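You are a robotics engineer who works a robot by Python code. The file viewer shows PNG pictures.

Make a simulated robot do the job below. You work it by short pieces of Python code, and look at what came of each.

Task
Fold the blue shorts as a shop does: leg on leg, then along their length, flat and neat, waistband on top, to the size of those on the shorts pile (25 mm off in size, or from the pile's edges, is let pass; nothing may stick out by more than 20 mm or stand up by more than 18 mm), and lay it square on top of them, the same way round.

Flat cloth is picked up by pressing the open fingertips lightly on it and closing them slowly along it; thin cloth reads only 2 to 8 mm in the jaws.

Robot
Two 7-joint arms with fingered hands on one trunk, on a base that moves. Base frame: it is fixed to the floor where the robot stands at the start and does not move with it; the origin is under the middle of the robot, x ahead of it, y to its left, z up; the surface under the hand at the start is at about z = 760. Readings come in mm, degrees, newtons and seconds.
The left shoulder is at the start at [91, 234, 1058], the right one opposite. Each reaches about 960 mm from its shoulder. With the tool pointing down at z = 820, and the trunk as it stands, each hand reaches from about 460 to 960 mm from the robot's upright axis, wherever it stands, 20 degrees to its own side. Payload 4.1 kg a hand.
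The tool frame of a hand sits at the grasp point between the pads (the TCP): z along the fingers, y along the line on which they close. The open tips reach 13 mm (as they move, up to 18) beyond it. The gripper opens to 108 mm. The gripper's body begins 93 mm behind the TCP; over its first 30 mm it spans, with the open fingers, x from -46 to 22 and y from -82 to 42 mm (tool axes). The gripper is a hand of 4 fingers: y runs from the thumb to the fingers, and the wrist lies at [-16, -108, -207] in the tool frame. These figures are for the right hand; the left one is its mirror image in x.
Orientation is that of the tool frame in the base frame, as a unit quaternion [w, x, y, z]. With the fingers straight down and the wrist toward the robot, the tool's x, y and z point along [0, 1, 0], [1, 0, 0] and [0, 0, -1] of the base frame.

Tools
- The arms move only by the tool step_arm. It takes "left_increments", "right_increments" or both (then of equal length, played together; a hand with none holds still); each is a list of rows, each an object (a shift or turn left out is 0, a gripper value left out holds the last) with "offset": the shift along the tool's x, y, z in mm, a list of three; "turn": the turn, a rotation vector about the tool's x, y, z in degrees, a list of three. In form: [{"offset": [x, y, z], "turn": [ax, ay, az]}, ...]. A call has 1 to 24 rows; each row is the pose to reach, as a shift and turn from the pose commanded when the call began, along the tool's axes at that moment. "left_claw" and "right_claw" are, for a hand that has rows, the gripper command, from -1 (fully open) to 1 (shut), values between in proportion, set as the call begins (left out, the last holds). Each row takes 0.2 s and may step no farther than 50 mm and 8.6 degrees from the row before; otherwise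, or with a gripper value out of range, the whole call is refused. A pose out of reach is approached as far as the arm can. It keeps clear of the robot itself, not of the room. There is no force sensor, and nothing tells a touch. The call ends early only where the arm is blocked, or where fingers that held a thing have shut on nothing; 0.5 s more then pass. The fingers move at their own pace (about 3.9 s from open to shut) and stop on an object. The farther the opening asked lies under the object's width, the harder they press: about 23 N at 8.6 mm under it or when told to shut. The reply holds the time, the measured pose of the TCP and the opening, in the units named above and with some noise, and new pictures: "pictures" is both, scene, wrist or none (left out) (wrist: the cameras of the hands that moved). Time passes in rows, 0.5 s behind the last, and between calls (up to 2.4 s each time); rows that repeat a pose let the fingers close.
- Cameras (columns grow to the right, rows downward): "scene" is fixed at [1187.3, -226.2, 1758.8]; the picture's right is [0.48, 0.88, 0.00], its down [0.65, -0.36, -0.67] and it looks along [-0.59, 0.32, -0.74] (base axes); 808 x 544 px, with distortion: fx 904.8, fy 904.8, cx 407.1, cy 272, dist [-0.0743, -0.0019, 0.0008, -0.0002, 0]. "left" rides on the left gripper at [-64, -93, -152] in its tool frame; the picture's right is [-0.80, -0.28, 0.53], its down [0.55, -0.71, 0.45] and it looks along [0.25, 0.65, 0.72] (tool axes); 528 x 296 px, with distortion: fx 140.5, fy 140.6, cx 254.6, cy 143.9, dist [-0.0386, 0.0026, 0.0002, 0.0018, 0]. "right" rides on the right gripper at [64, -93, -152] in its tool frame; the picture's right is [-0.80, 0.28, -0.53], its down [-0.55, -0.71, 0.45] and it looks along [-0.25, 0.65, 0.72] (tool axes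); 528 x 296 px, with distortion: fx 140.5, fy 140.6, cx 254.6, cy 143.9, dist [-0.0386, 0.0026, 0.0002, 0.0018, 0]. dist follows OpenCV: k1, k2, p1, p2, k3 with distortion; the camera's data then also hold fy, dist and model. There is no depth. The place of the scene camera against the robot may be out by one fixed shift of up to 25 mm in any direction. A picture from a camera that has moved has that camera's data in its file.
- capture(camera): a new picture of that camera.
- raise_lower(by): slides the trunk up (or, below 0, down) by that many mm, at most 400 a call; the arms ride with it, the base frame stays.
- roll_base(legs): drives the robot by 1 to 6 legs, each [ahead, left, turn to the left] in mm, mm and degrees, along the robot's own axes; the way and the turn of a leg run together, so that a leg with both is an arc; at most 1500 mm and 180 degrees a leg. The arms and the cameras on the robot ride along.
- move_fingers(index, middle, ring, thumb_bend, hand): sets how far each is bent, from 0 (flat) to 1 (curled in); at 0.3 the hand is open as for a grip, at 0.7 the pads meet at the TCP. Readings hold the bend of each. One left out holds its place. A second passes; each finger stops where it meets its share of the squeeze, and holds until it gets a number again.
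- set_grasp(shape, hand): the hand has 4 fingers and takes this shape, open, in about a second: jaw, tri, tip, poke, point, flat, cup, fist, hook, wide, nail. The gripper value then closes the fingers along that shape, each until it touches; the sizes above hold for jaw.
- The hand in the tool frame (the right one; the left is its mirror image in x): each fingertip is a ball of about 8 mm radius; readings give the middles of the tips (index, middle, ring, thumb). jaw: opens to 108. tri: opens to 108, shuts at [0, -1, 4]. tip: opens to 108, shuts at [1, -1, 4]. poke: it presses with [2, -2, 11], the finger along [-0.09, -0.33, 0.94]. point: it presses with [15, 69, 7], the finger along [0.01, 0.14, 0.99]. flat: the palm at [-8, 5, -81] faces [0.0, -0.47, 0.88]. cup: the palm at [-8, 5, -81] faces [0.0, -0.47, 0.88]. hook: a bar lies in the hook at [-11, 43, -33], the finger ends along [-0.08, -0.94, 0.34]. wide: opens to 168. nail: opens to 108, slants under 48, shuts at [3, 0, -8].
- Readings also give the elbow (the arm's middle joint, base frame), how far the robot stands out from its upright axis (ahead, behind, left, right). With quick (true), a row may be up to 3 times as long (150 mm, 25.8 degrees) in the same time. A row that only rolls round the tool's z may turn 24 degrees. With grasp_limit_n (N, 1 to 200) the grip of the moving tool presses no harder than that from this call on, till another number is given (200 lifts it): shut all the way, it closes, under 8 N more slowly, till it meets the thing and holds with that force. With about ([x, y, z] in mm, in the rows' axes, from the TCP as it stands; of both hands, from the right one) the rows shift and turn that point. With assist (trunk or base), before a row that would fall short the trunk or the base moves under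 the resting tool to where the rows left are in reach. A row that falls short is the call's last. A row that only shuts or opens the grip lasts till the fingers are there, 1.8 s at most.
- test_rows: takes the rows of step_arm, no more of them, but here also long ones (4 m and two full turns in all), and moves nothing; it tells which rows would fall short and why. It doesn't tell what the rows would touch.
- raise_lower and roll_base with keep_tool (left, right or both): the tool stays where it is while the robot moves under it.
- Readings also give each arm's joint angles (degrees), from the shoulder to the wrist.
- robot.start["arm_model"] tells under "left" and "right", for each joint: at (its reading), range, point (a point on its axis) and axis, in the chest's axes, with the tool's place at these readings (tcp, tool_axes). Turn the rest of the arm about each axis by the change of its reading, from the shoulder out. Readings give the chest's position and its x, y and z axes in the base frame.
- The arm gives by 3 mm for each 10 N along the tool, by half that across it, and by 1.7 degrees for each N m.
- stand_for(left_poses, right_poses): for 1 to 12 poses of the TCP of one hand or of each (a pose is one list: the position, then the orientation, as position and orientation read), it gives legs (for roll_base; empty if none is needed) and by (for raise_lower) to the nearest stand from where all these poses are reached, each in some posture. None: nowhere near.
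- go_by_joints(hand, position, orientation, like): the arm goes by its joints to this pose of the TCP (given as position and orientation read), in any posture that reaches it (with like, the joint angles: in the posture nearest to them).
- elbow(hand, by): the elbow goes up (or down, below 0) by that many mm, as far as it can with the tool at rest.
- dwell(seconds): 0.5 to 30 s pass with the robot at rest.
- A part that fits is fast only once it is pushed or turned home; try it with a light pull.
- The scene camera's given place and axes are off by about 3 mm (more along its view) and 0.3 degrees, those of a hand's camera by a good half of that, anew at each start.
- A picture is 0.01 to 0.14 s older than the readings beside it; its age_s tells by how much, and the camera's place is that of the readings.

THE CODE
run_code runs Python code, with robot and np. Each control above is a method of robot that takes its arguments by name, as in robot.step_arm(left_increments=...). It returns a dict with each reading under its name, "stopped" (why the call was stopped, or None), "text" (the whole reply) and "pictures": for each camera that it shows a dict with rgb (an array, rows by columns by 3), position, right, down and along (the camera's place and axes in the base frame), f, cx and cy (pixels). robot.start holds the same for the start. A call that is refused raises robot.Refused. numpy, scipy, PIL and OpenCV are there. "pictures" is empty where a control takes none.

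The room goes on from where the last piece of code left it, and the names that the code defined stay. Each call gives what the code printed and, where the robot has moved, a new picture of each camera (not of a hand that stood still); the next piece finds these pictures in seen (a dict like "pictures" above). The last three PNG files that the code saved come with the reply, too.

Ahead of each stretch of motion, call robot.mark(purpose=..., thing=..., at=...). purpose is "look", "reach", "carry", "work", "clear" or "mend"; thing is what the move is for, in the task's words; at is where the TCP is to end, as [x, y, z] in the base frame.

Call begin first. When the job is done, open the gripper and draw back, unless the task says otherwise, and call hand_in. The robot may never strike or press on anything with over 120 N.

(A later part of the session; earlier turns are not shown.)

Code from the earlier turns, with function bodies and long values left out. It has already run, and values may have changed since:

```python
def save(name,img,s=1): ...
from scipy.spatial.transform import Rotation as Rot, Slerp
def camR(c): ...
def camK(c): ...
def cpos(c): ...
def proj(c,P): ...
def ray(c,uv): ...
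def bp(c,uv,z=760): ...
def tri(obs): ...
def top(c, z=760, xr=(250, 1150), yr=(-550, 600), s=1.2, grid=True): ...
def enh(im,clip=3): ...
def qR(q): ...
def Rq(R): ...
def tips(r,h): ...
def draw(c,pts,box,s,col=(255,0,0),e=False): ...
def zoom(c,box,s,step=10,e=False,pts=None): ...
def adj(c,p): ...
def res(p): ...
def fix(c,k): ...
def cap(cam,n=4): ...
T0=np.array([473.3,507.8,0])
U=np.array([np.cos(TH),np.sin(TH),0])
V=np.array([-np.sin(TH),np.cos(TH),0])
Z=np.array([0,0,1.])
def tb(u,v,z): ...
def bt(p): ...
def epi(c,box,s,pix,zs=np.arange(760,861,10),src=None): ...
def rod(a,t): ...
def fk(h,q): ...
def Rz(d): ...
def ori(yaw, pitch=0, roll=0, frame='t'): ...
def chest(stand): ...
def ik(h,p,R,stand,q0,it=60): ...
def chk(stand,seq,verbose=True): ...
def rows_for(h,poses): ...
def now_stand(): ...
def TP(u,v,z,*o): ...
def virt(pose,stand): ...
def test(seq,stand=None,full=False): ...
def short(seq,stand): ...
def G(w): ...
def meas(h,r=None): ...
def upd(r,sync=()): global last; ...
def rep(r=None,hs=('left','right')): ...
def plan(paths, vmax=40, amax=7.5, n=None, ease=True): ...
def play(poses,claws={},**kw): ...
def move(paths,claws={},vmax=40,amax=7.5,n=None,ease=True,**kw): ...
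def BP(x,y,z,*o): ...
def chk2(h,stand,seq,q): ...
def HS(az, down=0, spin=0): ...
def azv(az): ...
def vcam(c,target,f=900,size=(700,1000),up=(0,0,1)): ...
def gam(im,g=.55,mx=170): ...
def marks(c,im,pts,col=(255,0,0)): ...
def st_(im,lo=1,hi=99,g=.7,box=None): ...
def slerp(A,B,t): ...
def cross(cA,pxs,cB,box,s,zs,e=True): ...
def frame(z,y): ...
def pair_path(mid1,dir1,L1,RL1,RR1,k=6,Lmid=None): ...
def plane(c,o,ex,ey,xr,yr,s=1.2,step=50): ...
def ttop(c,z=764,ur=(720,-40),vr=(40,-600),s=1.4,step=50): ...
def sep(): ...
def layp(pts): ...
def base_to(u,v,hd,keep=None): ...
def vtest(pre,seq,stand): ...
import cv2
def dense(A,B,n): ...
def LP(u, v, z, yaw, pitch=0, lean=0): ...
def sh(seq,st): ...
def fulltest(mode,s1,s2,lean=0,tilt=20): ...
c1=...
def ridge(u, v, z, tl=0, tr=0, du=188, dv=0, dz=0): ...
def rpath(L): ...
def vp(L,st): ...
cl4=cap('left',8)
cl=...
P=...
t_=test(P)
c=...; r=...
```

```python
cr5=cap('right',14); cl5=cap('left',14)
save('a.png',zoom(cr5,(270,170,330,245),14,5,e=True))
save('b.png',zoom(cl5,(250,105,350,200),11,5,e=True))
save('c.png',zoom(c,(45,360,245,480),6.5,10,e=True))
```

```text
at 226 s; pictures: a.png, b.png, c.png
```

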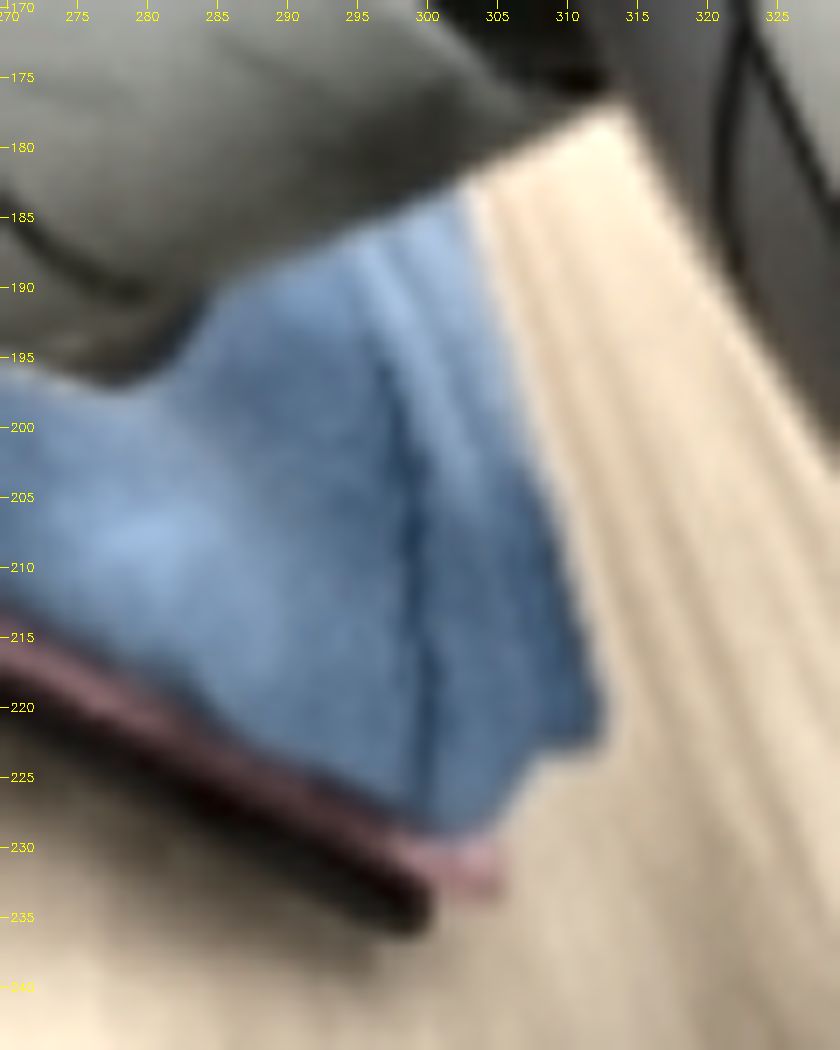

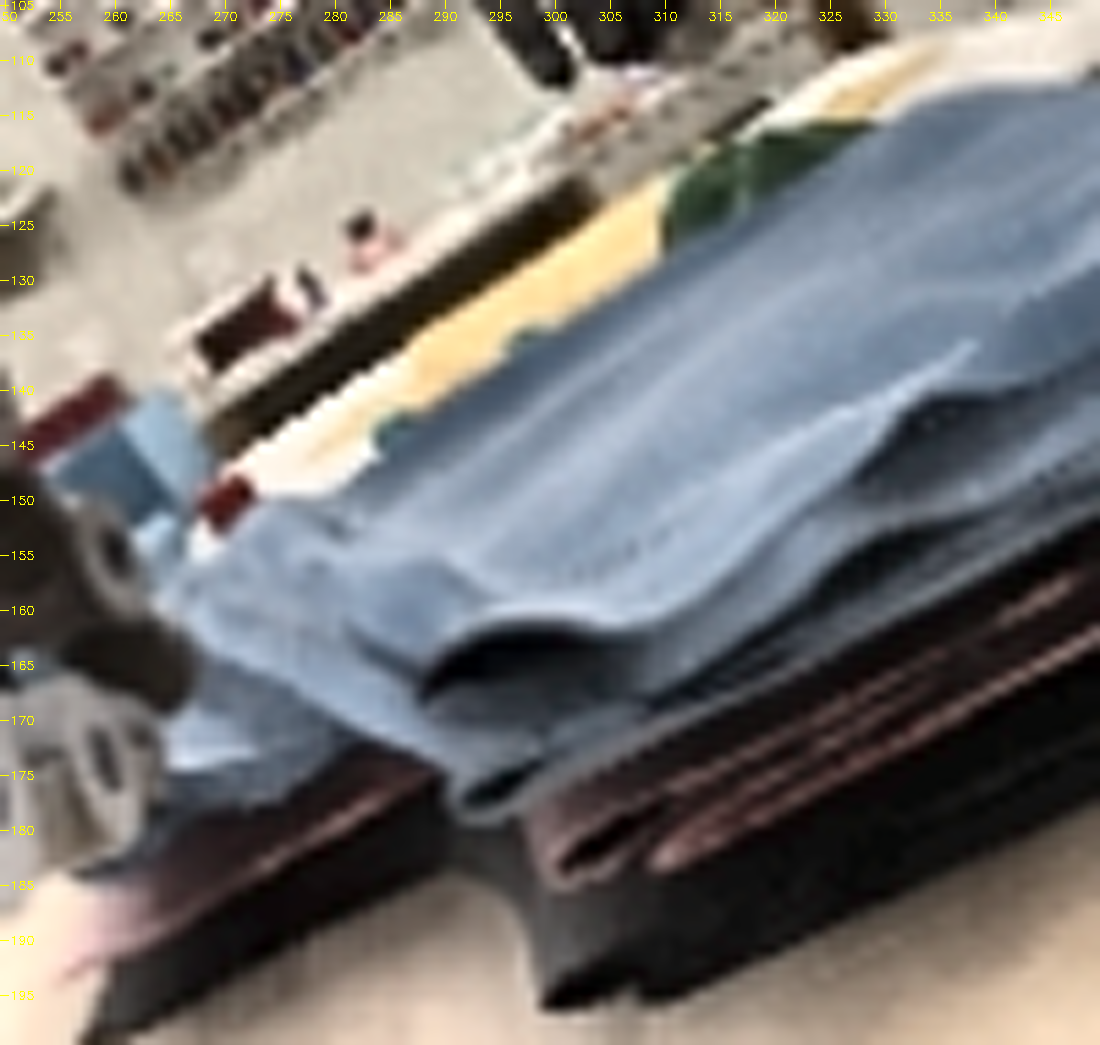

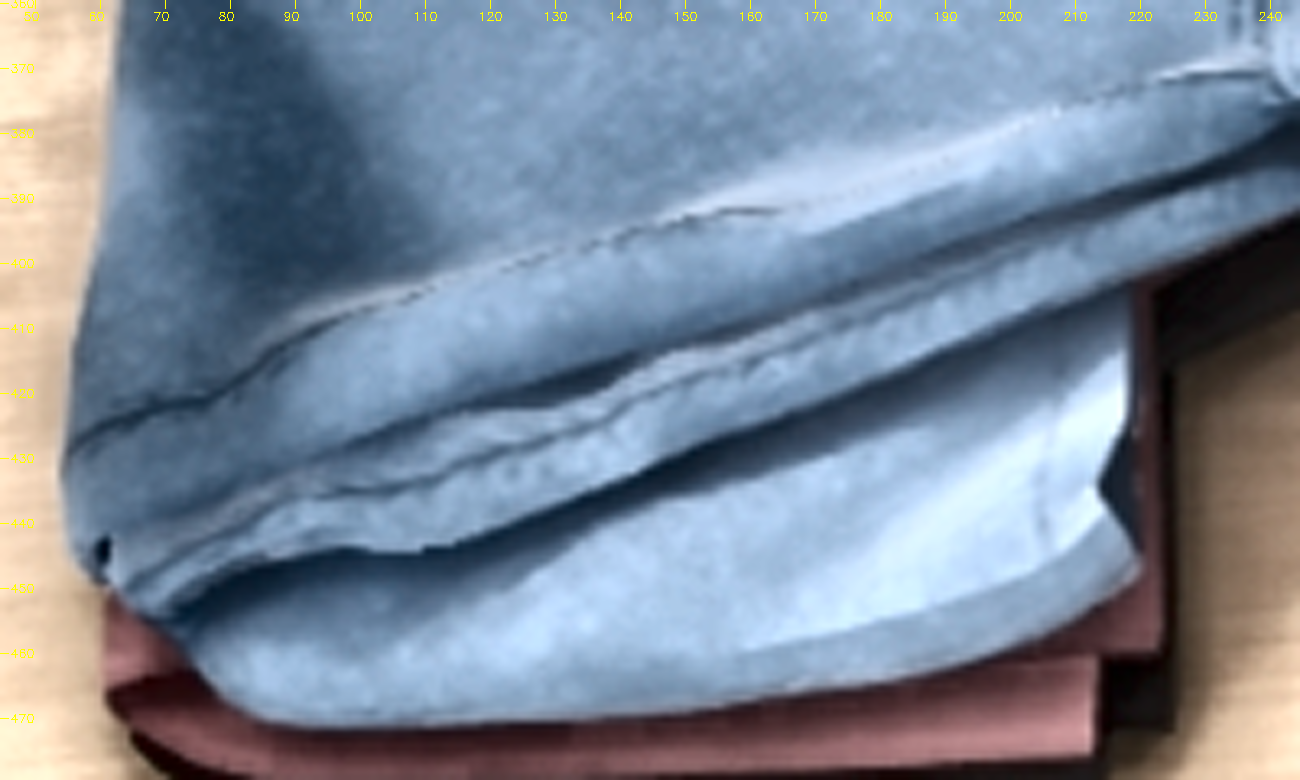

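```python
def poly(P,n=400):
    P=np.array(P,float); s=np.r_[0,np.cumsum(np.linalg.norm(np.diff(P,axis=0),axis=1))]; t=np.linspace(0,s[-1],n)
    return np.c_[np.interp(t,s,P[:,0]),np.interp(t,s,P[:,1])]
seam_s=poly([(55,429),(60,425.5),(68,422.5),(78,420),(85,415),(95,408.5),(110,404),(130,398),(145,394),(157,392),(165,392),(185,385),(205,377),(225,371.5),(238,371)])
edge_s=poly([(62,442),(75,437),(90,431),(110,424),(140,414),(170,405),(200,395),(235,382)])
def match(cam,px,curve):
    best=min(((tri([(cam,px),(c,q)]),q) for q in curve[::2]),key=lambda a:a[0][1][0])
    return bt(best[0][0]).round(1),best[0][1][0],best[1].round()
for px in [(299.7,226),(300,219),(299,212),(299,206),(298.5,201),(296.7,196),(295,192),(293.5,188)]: print('seam',px,match(cr5,px,seam_s))
for px in [(304,227),(306,222),(305.5,212),(304,204),(301,196),(298,189)]: print('edge',px,match(cr5,px,edge_s))
for px in [(275,150),(273,150.5),(278,150)]:
    print('bump',px,match(cl5,px,seam_s),match(cl5,px,edge_s))
    d=ray(cl5,px); o=cpos(cl5); print([bt(o+d*((v-bt(o)[1])/(d@V))).round() for v in (-700,-730,-760)])
for k,o in {'loop':[(c,(265,361.5)),(cl5,(298,161))],'bottom corner':[(c,(279,381)),(cl5,(290.5,178.5))],'fold far corner':[(c,(60,449)),(cr5,(303,229))],'fold near corner':[(c,(78,289)),(cr5,(200,171))],'bottom half far':[(c,(72,455)),(cr5,(312.5,222))]}.items():
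    X,e=tri(o); print(k,bt(X).round(1),e)
save('a.png',ttop(c,z=808,ur=(400,0),vr=(-470,-840),s=3))
```

```text
seam (299.7, 226) (array([ 278.1, -794.8,  807.4]), np.float64(1.6), array([ 55., 429.]))
seam (300, 219) (array([ 276.6, -784.7,  813.7]), np.float64(0.1), array([ 61., 425.]))
seam (299, 212) (array([ 274.8, -770.4,  816.6]), np.float64(0.1), array([ 72., 422.]))
seam (299, 206) (array([ 274. , -758.2,  821. ]), np.float64(0.3), array([ 81., 418.]))
seam (298.5, 201) (array([ 270.7, -748.7,  825.2]), np.float64(0.1), array([ 88., 413.]))
seam (296.7, 196) (array([ 265.8, -738.4,  827.1]), np.float64(0.2), array([ 96., 408.]))
seam (295, 192) (array([ 263.1, -727.4,  826.9]), np.float64(0.1), array([106., 405.]))
seam (293.5, 188) (array([ 260.6, -716.2,  827.1]), np.float64(0.2), array([115., 403.]))
edge (304, 227) (array([ 296.6, -786.5,  803.7]), np.float64(3.1), array([ 62., 442.]))
edge (306, 222) (array([ 299.3, -780.5,  811. ]), np.float64(0.2), array([ 63., 442.]))
edge (305.5, 212) (array([ 297.6, -760.7,  817.9]), np.float64(0.2), array([ 77., 436.]))
edge (304, 204) (array([ 294.4, -742.6,  821.8]), np.float64(0.1), array([ 92., 430.]))
edge (301, 196) (array([ 289.3, -722.6,  823.1]), np.float64(0.1), array([108., 425.]))
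edge (298, 189) (array([ 284. , -702.8,  823.5]), np.float64(0.1), array([125., 419.]))
bump (275, 150) (array([ 256.3, -664.8,  834.1]), np.float64(0.0), array([155., 392.])) (array([ 248.2, -568.4,  841.8]), np.float64(8.9), array([235., 382.]))
[array([ 262., -700.,  829.]), array([ 267., -730.,  825.]), array([ 272., -760.,  821.])]
bump (273, 150.5) (array([ 259.6, -653.2,  837.4]), np.float64(0.0), array([164., 392.])) (array([ 251.6, -570. ,  843.6]), np.float64(7.8), array([233., 383.]))
[array([ 268., -700.,  831.]), array([ 273., -730.,  827.]), array([ 278., -760.,  823.])]
bump (278, 150) (array([ 260.9, -744.6,  817.8]), np.float64(0.0), array([ 94., 409.])) (array([ 244.3, -570.3,  837.7]), np.float64(9.9), array([234., 382.]))
[array([ 255., -700.,  824.]), array([ 259., -730.,  820.]), array([ 263., -760.,  815.])]
loop [ 212.9 -529.8  815.9] [np.float64(0.3), np.float64(0.3)]
bottom corner [ 237.2 -513.8  802.6] [np.float64(0.9), np.float64(0.9)]
fold far corner [ 301.1 -788.5  797.4] [np.float64(1.2), np.float64(1.2)]
fold near corner [  46.6 -791.5  804.3] [np.float64(3.0), np.float64(3.0)]
bottom half far [ 322.  -768.9  812.2] [np.float64(2.8), np.float64(2.8)]
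at 226 s; pictures: a.png
```

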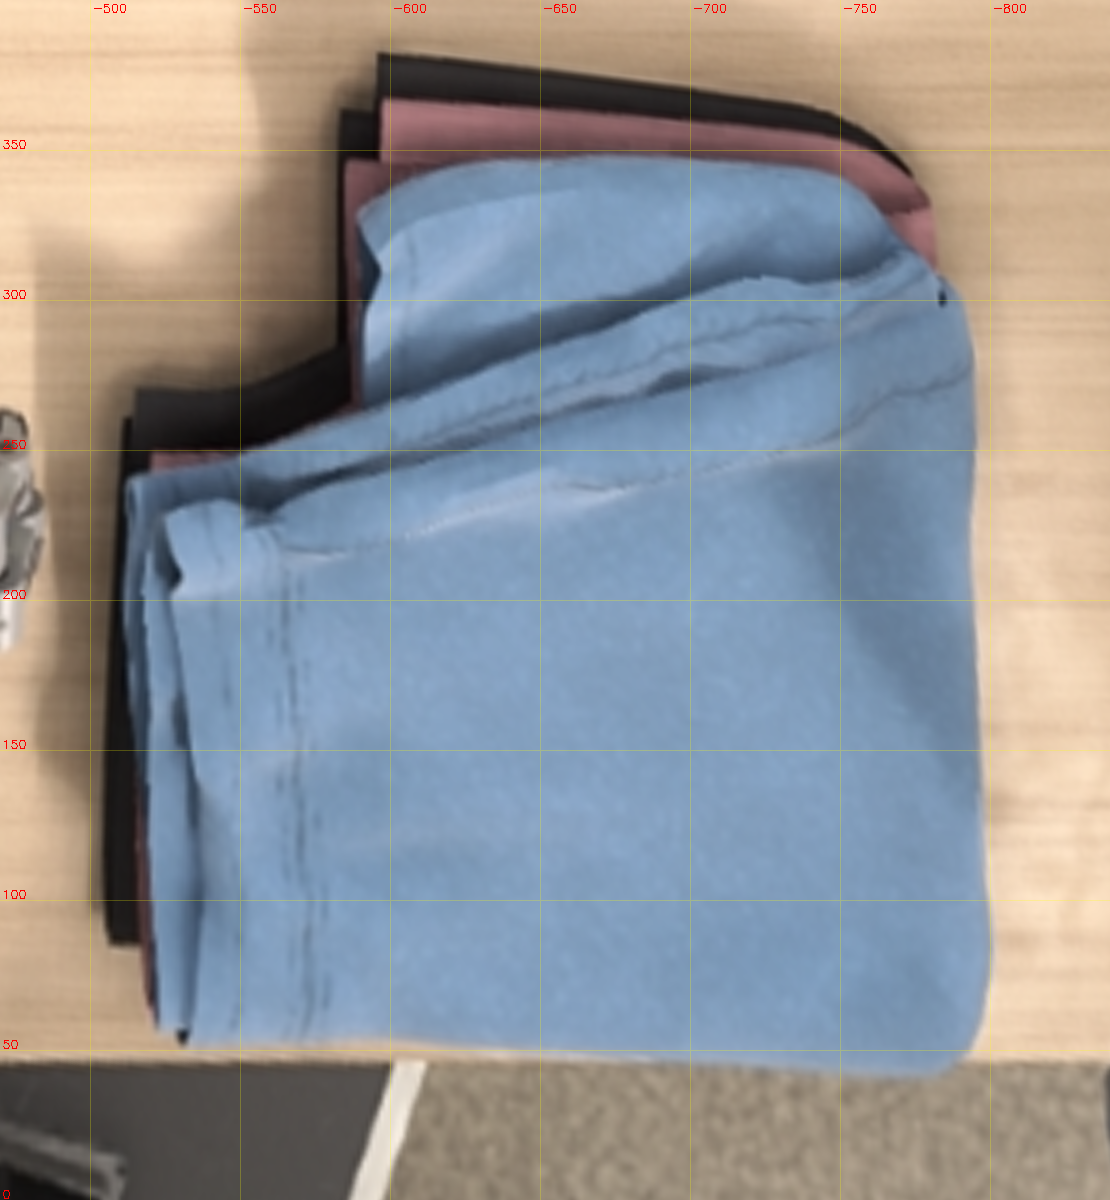

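```python
def curve3(cam,curve,z): return proj(cam,np.array([bp(c,q,z) for q in curve[::20]]))
def overlay(cam,box,s):
    im=np.ascontiguousarray(zoom(cam,box,s,10,e=True))
    for z,col in ((810,(0,255,0)),(820,(255,255,0)),(830,(255,0,0))):
        for q in curve3(cam,seam_s,z):
            cv2.circle(im,(int((q[0]-box[0]+.5)*s),int((q[1]-box[1]+.5)*s)),2,col,-1)
    return im
save('a.png',overlay(cl4,(240,120,310,190),14))
save('b.png',overlay(cl,(215,150,330,296),8))
save('c.png',overlay(cl5,(255,135,320,185),16))
```

```text
at 226 s; pictures: a.png, b.png, c.png
```

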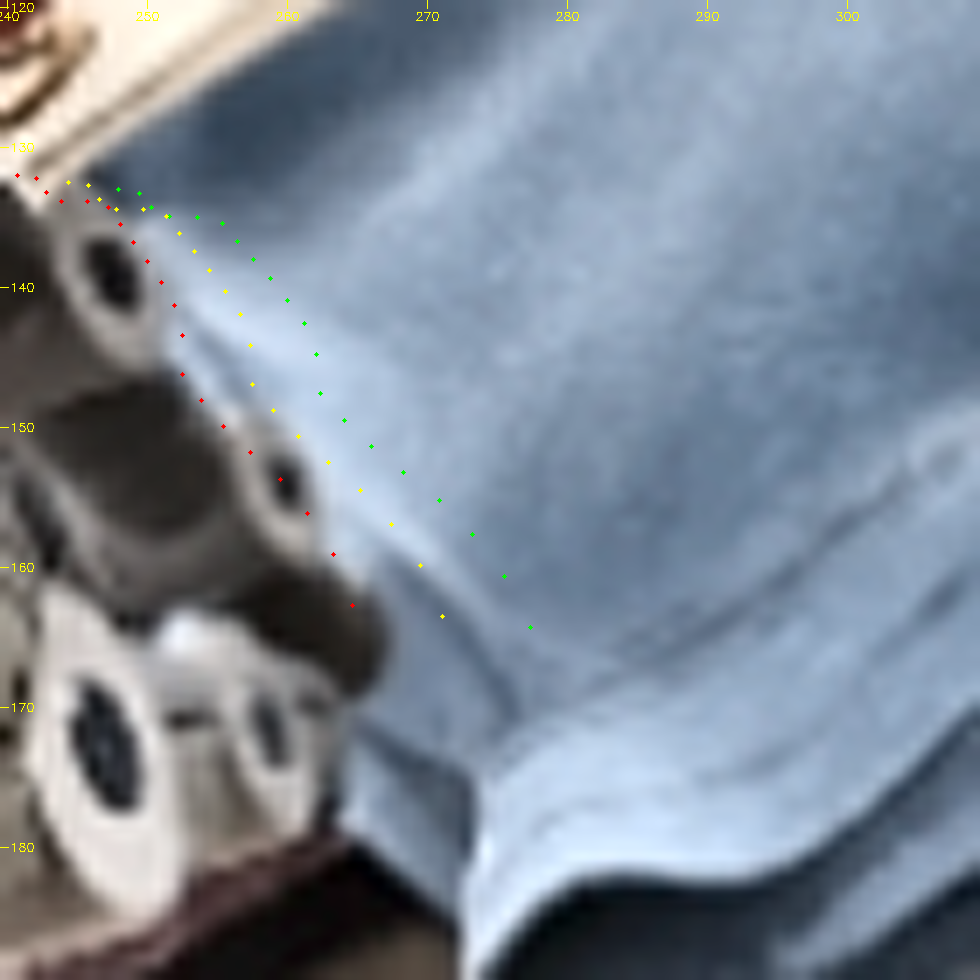

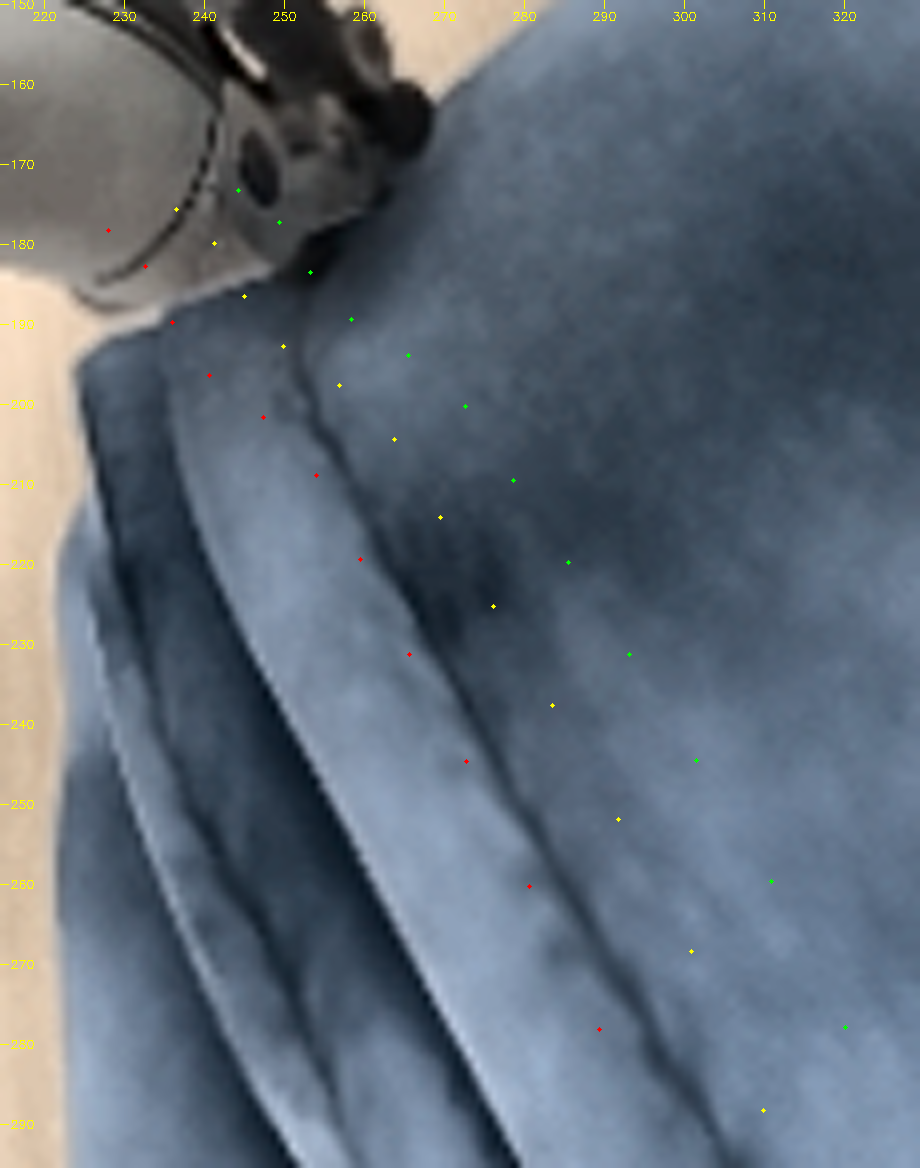

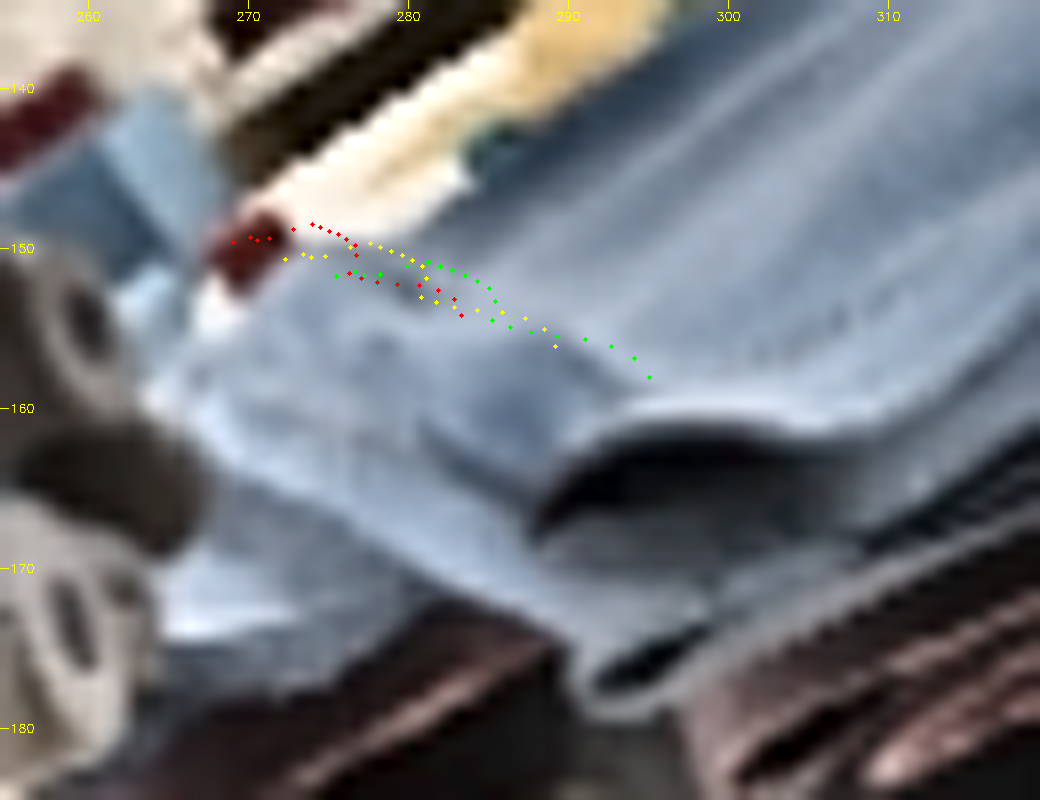

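```python
def RP(u,v,z): 
    p,R=TP(u,v,z,17,1); return p,R@Rot.from_rotvec([0,np.radians(ROLL),0]).as_matrix()
ROLL=4
p,R=RP(0,0,0); print([(R@np.array(t))[2].round(1) for t in ([9,0,4],[-10,0,4],[-27,0,0],[1,-7,2])])
if (R@np.array([-27,0,0]))[2]>0: ROLL=-4
p,R=RP(0,0,0); print(ROLL,[(R@np.array(t))[2].round(1) for t in ([9,0,4],[-10,0,4],[-27,0,0],[1,-7,2])])
spots=[(283,-719),(267,-664),(250,-609)]
Q=plan({'right':[LP(200,-770,880,52,10,0),RP(281,-719,850),RP(281,-719,830)]},vmax=38,amax=7.5)['right']
for i,(u,v) in enumerate(spots):
    if i:
        u0,v0=spots[i-1]
        Q+=[RP(u0,v0,822),RP(u0-2,v0+6,844),RP((u0+u)/2-1,(v0+v)/2,850),RP(u-1,v-5,844),RP(u-2,v,828)]
    Q+=[RP(u-1,v,816),RP(u,v,808),RP(u,v,805),RP(u,v,804),RP(u,v,804),RP(u,v,804)]
Q+=[RP(250,-609,820),RP(250,-611,848),RP(240,-625,880),RP(225,-650,905),RP(218,-662,913)]
ok=all('every row' in test({'right':Q[i:i+1] if False else Q[:24]}) for i in (0,))
print(len(Q),ok,test({'right':Q[8::2]})[:200])
```

```text
[np.float64(-3.4), np.float64(-4.7), np.float64(-1.9), np.float64(-2.0)]
4 [np.float64(-3.4), np.float64(-4.7), np.float64(-1.9), np.float64(-2.0)]
46 True every row is in reach
right fingertips at the last pose, as now bent (base frame): [[450.0, -171.0, 902.0], [448.0, -190.0, 902.0], [449.0, -209.0, 904.0], [439.0, -179.0, 902.0]]
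at 226 s; pictures: scene
```

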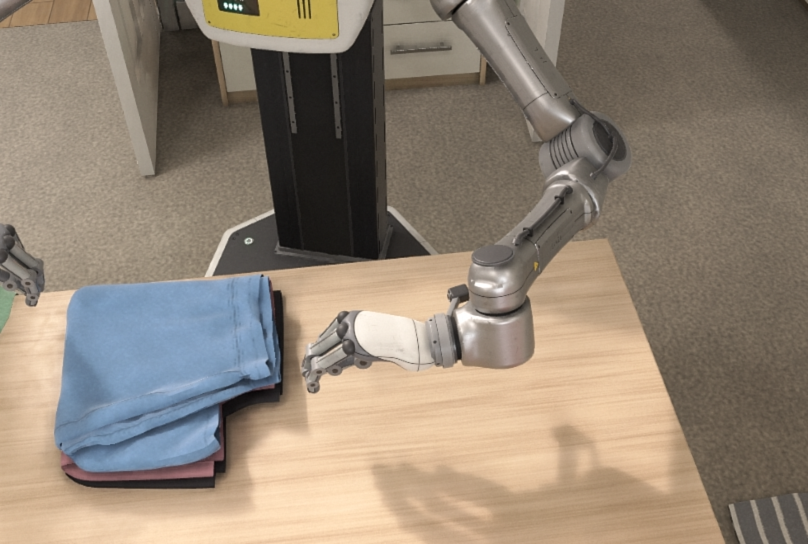

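```python
robot.mark(purpose='work',thing='blue shorts, press the side seam flat',at=[float(x) for x in tb(250,-609,804)])
ok=True
for i,(u,v) in enumerate(spots):
    if i==0: Q=plan({'right':[LP(200,-770,880,52,10,0),RP(281,-719,850),RP(281,-719,830)]},vmax=38,amax=7.5)['right']
    else:
        u0,v0=spots[i-1]
        Q=[RP(u0,v0,822),RP(u0-2,v0+6,844),RP((u0+u)/2-1,(v0+v)/2,850),RP(u-1,v-5,844),RP(u-2,v,828)]
    Q+=[RP(u-1,v,816),RP(u,v,808),RP(u,v,805),RP(u,v,804)]
    r=play({'right':Q}); rep(r,('right',))
    if r['stopped']: ok=False; break
if ok:
    robot.mark(purpose='clear',thing='blue shorts',at=[float(x) for x in tb(190,-690,915)])
    r=move({'right':[RP(250,-610,845),RP(228,-645,895),LP(190,-700,918,25,12,0)]},vmax=30); rep(r,('right',))
    cl6=cap('left',12); cr6=cap('right',10); c=cap('scene',6)
    save('a.png',np.vstack([plane(cl5,tb(0,-720,0),U,Z,(340,20),(850,770),4,10),plane(cl6,tb(0,-720,0),U,Z,(340,20),(850,770),4,10)]))
    save('b.png',zoom(cr6,(120,90,340,296),6,10,e=True))
    save('c.png',zoom(c,(45,350,295,490),5.4,10,e=True))
```

```text
t 229.9 stopped None base [-421.1 -450.5  -18.2   90. ] chest z 1130.0
right [ 477.3 -265.6  810.8] tab [ 284.7 -719.1  810.8] err [ 1.5 -0.7  6.8] 0.4 deg w 0.0 q [ 62.  33. -62.  84.  56. -54.  30.]
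t 232.4 stopped None base [-421.1 -450.5  -18.2   90. ] chest z 1129.7
right [ 482.3 -207.8  809.1] tab [ 268.3 -663.4  809.1] err [1.4 0.  5.1] 0.3 deg w 0.0 q [ 62.  31. -64.  89.  49. -57.  38.]
t 234.7 stopped None base [-421.1 -450.5  -18.2   90. ] chest z 1129.8
right [ 486.  -150.7  809.2] tab [ 251.  -608.9  809.2] err [ 1.  -0.3  5.2] 0.3 deg w 0.0 q [ 62.  27. -66.  93.  44. -60.  45.]
t 236.9 stopped None base [-421.  -450.5  -18.2   90. ] chest z 1129.5
right [ 396.  -213.3  918.3] tab [ 189.9 -699.9  918.3] err [-0.   0.1  0.3] 0.2 deg w 0.0 q [ 58.  48. -57. 116.  47. -57.  38.]
at 237 s; pictures: scene, right, a.png, b.png, c.png
```

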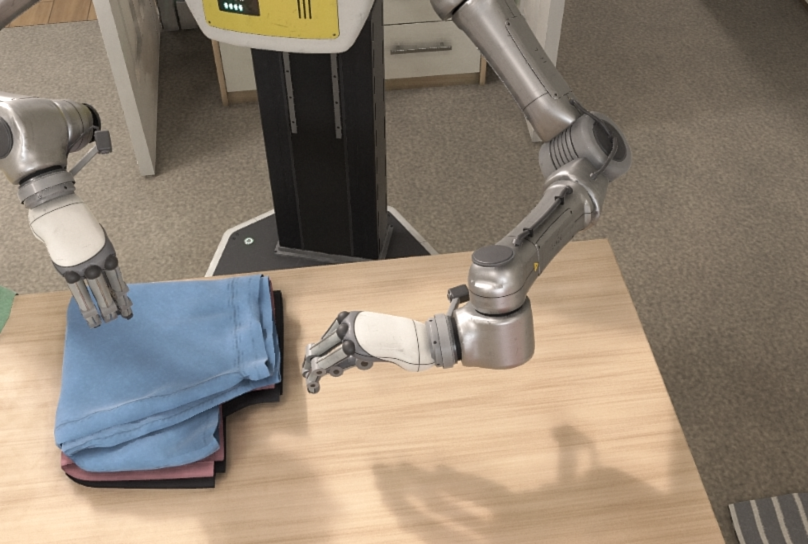

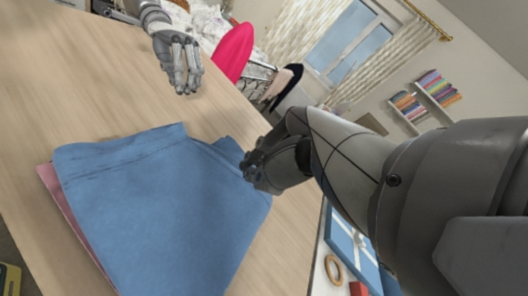

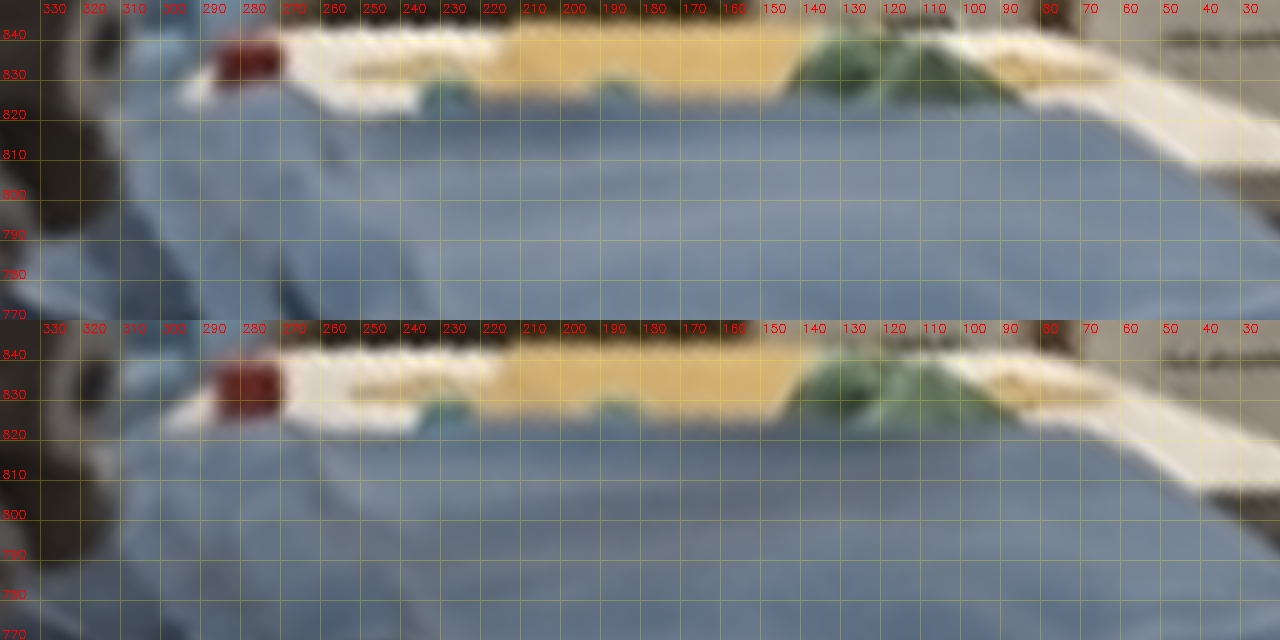

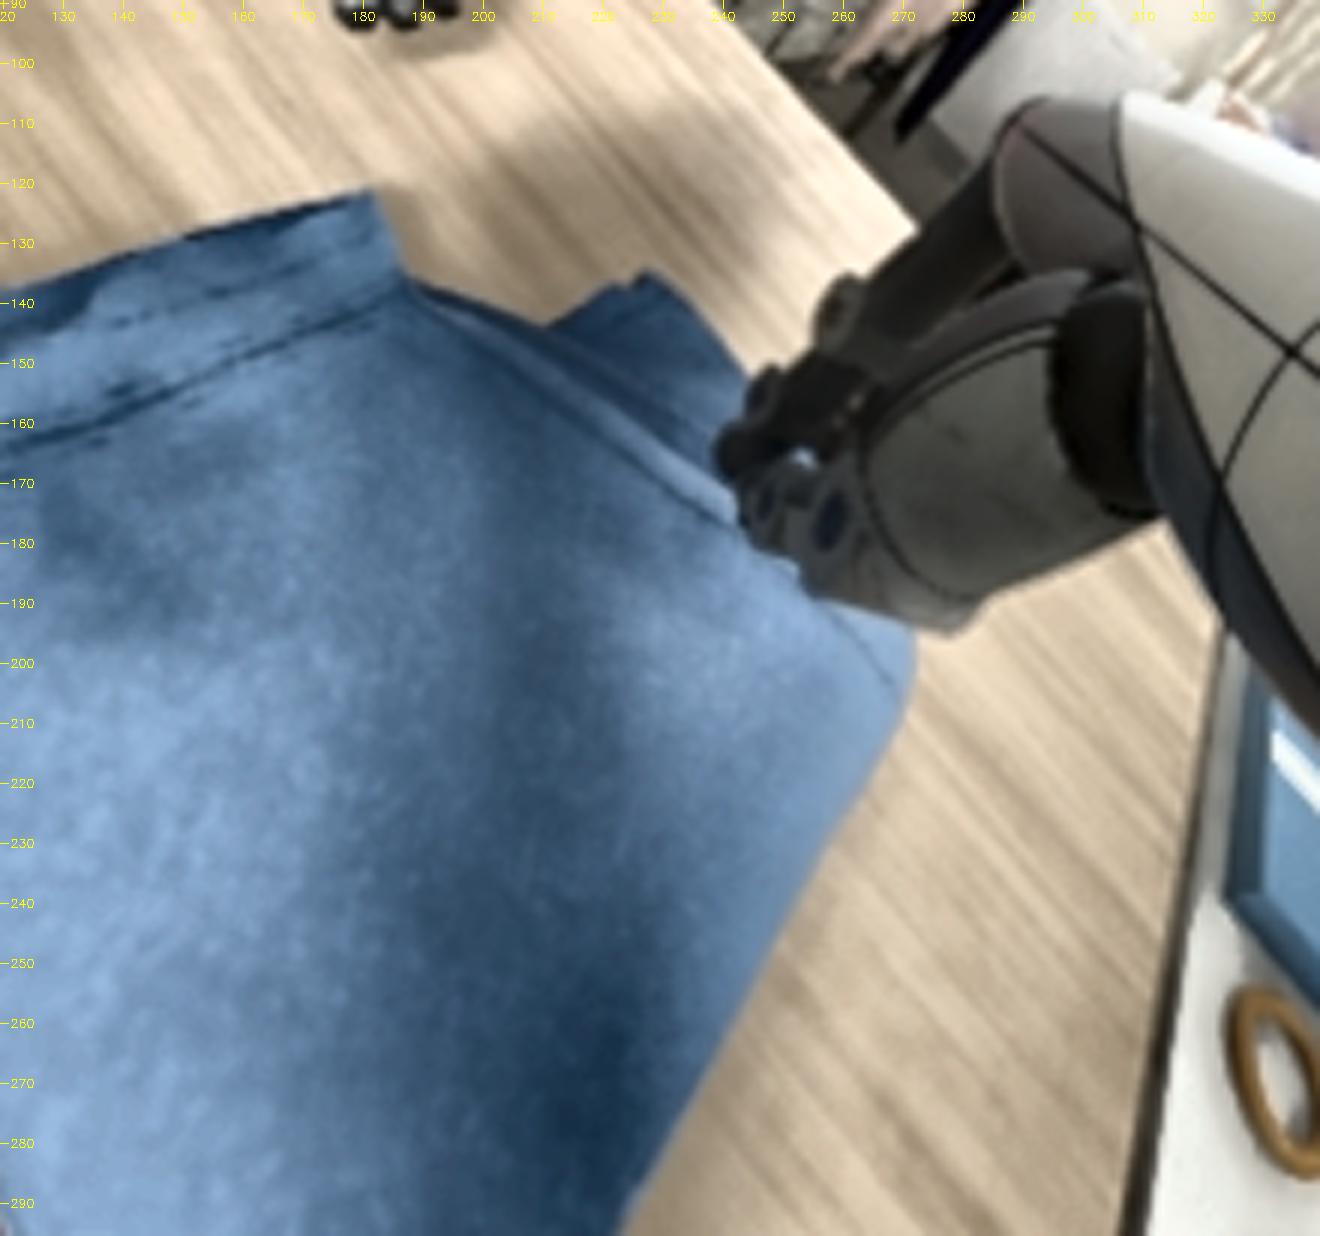

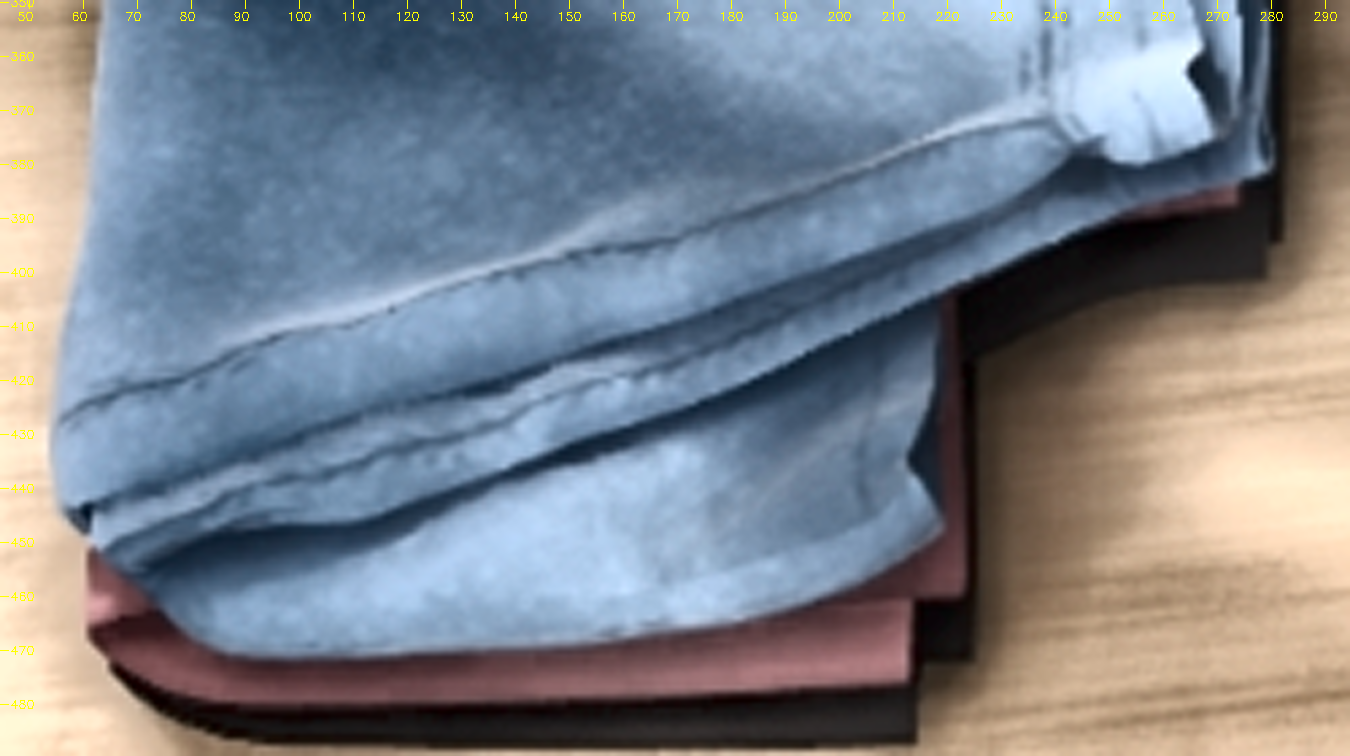

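```python
seam_s=poly([(56,428),(60,425),(68,422),(78,420),(85,416),(95,411.5),(110,408.5),(130,401.5),(145,398),(157,395),(168,394),(185,388),(205,381),(225,373.5),(238,371.5)])
for px in [(268,203),(263,197),(257,191.5),(240,177),(234,173),(226,167),(218,160),(210,154),(200,147),(192,141.5)]: print('seam',px,match(cr6,px,seam_s))
# dense height of the top by plane sweep between scene and right cameras
def gray(cam): 
    g=cam['rgb'].astype(np.float32).mean(2); return dict(cam,rgb=g)
gs,gr=gray(c),gray(cr6)
zs=np.arange(795,835,1.0); S=[]
for z in zs:
    A=plane(gs,T0+Z*z,V,U,(-510,-800),(320,40),1,0); B=plane(gr,T0+Z*z,V,U,(-510,-800),(320,40),1,0)
    def hp(I): return cv2.GaussianBlur(I,(0,0),1.6)-cv2.GaussianBlur(I,(0,0),6)
    A,B=hp(A),hp(B); k=lambda I: cv2.GaussianBlur(I,(0,0),16)
    S.append(k(A*B)/np.sqrt(k(A*A)*k(B*B)+1e-9))
S=np.array(S); H=zs[S.argmax(0)]; C=S.max(0)
np.set_printoptions(linewidth=200)
print('v',[-510-j for j in range(20,290,25)])
for i in range(40,270,25): print(320-i,' '.join('%d(%.1f)'%(H[i,j],C[i,j]) for j in range(20,290,25)))
```

```text
seam (268, 203) (array([ 277. , -779.4,  817.5]), np.float64(0.2), array([ 64., 423.]))
seam (263, 197) (array([ 275.5, -762.5,  819.3]), np.float64(0.3), array([ 77., 420.]))
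seam (257, 191.5) (array([ 268.9, -743.6,  822.7]), np.float64(0.1), array([ 93., 412.]))
seam (240, 177) (array([ 257.9, -696.4,  822.8]), np.float64(0.2), array([131., 401.]))
seam (234, 173) (array([ 254. , -681.9,  820.7]), np.float64(0.3), array([144., 398.]))
seam (226, 167) (array([ 249.4, -660.9,  818.3]), np.float64(0.2), array([161., 395.]))
seam (218, 160) (array([ 245. , -639. ,  817.9]), np.float64(0.1), array([179., 390.]))
seam (210, 154) (array([ 238.8, -619.5,  817.6]), np.float64(0.3), array([194., 385.]))
seam (200, 147) (array([ 230.7, -595.9,  816.8]), np.float64(0.1), array([213., 378.]))
seam (192, 141.5) (array([ 224.5, -577.4,  815.6]), np.float64(0.2), array([228., 373.]))
v [-530, -555, -580, -605, -630, -655, -680, -705, -730, -755, -780]
280 795(0.3) 834(0.3) 829(0.2) 826(0.1) 799(0.6) 799(0.4) 802(0.3) 802(0.2) 795(0.2) 818(0.2) 804(0.5)
255 795(0.1) 834(0.2) 797(0.3) 798(0.5) 799(0.7) 800(0.5) 802(0.4) 819(0.2) 823(0.2) 819(0.3) 806(0.6)
230 816(0.3) 805(0.2) 807(0.3) 798(0.6) 799(0.6) 829(0.6) 829(0.4) 819(0.2) 810(0.3) 811(0.4) 803(0.8)
205 816(0.4) 815(0.3) 807(0.4) 811(0.3) 813(0.6) 811(0.5) 811(0.5) 811(0.7) 811(0.7) 811(0.4) 799(0.7)
180 818(0.4) 817(0.4) 809(0.8) 810(0.7) 811(0.8) 810(0.8) 810(0.9) 810(0.9) 810(0.8) 811(0.1) 798(0.5)
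155 818(0.5) 817(0.5) 808(0.8) 808(0.7) 811(0.8) 811(0.8) 810(0.8) 810(0.6) 810(0.5) 809(0.1) 800(0.3)
130 820(0.3) 817(0.4) 807(0.8) 808(0.7) 811(0.8) 811(0.8) 810(0.4) 828(0.1) 830(0.0) 812(0.1) 834(0.2)
105 823(0.3) 803(0.3) 811(0.6) 810(0.7) 811(0.8) 811(0.8) 811(0.2) 795(0.0) 803(0.0) 812(0.1) 833(0.1)
80 823(0.3) 816(0.3) 813(0.6) 810(0.6) 810(0.6) 810(0.7) 810(0.3) 806(0.1) 797(0.1) 811(0.0) 811(0.1)
55 821(0.3) 815(0.4) 811(0.6) 809(0.5) 809(0.7) 809(0.8) 808(0.6) 807(0.2) 803(0.1) 796(0.0) 834(0.0)
at 237 s; pictures: none, as the robot has not moved
```

```python
P=plan({'left':[LP(240,-430,905,-80,38,0),LP(160,-320,990,-45,20,0)],'right':[LP(150,-740,960,20,14,0),LP(60,-800,1020,5,16,0)]},vmax=22,amax=6)
t_=test(P); print(len(P['left']),t_[:100])
if 'every row' in t_:
    robot.mark(purpose='clear',thing='blue shorts',at=[float(x) for x in tb(60,-800,1020)])
    r=play(P,{'left':-1,'right':-1}); rep(r)
    c=cap('scene',6); cr=cap('right',6); cl=cap('left',6)
    save('a.png',zoom(c,(20,250,320,510),4,20))
    d=cv2.absdiff(c['rgb'],c1['rgb']); save('b.png',np.hstack([cv2.resize(c1['rgb'][260:510,0:320],None,fx=2,fy=2),cv2.resize(c['rgb'][260:510,0:320],None,fx=2,fy=2)]))
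```

```text
13 every row is in reach
left fingertips at the last pose, as now bent (base frame): [[498.0, 142.0, 98
t 240.1 stopped None base [-421.1 -450.5  -18.2   90. ] chest z 1129.9
left [505.7 150.8 990.5] tab [ 159.9 -320.8  990.5] err [-0.4 -0.7  0.5] 0.2 deg w 105.0 q [  2.  95. -11. 144.  44. -35.  53.]
right [ 238.9 -259.7 1020.1] tab [  60.4 -800.2 1020.1] err [ 0.3 -0.4  0.1] 0.2 deg w 103.8 q [ 51.  72. -43. 142.  45. -69.  62.]
at 240 s; pictures: scene, right, left, a.png, b.png
```

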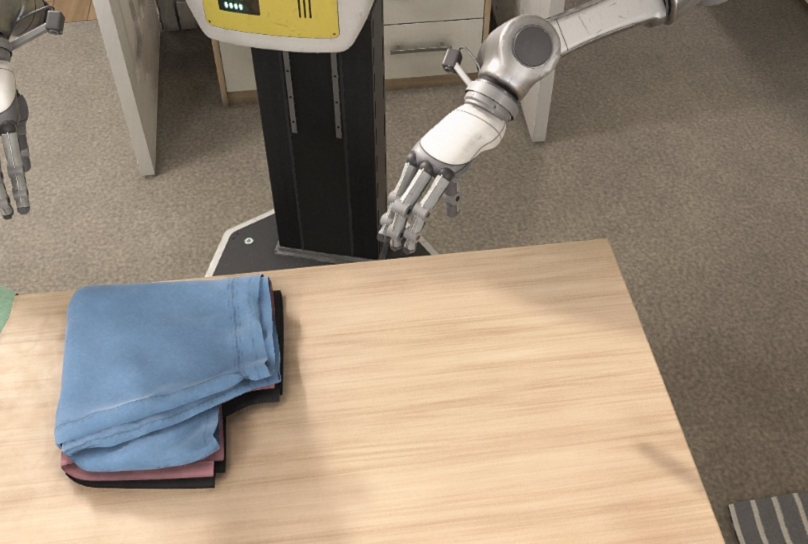

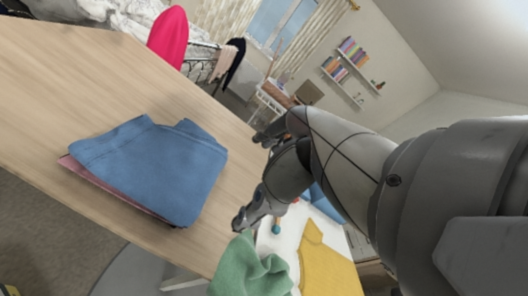

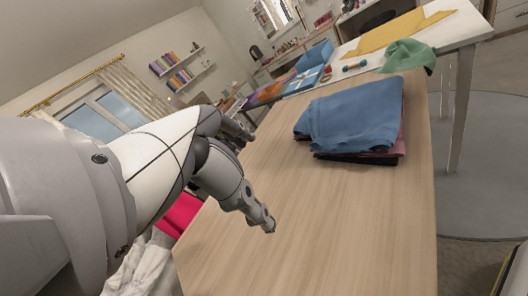

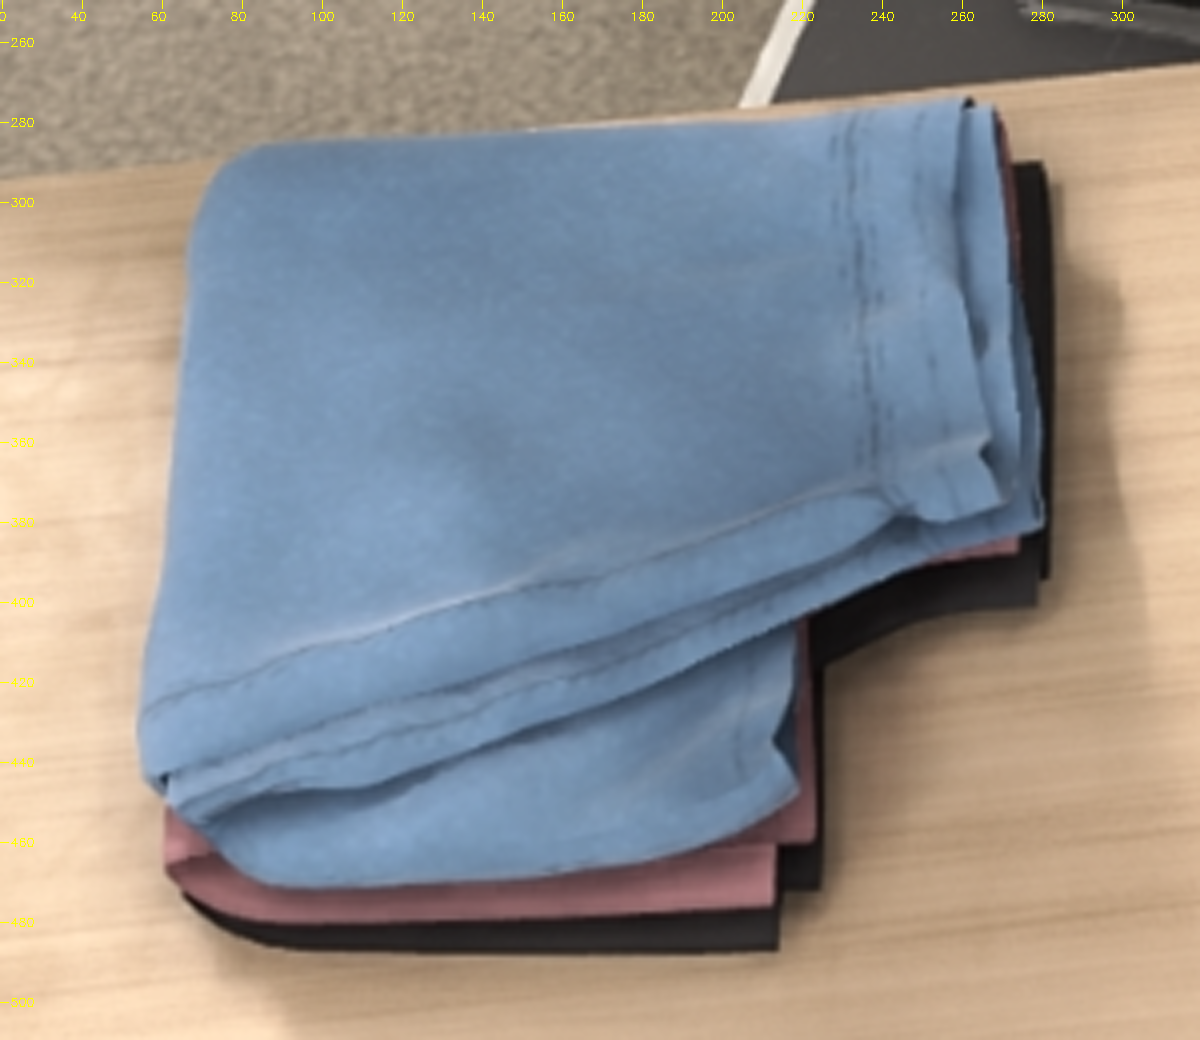

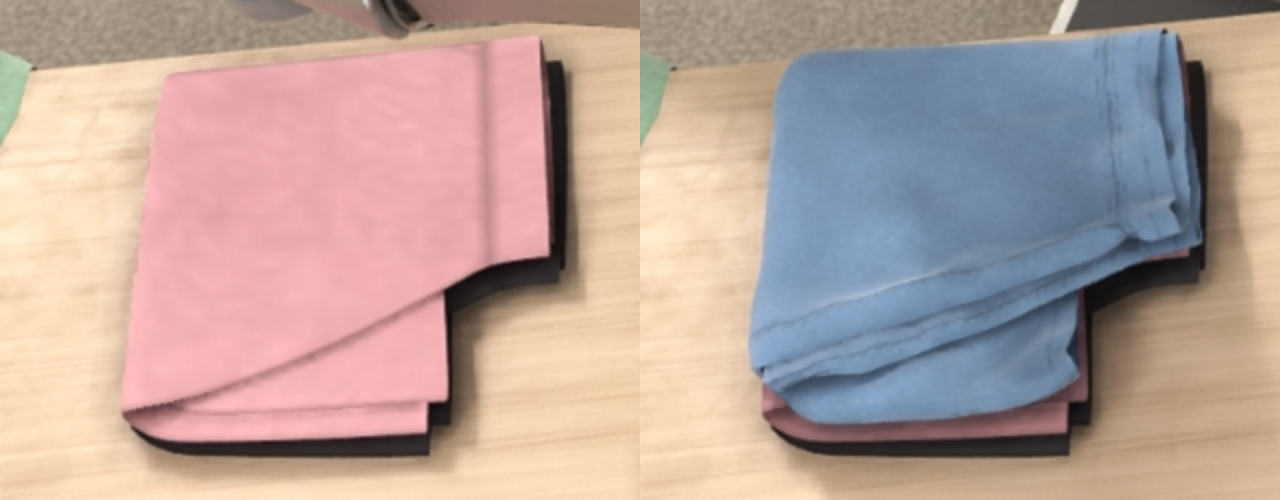

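Request:
hand_in()

```text
Handed in.
```

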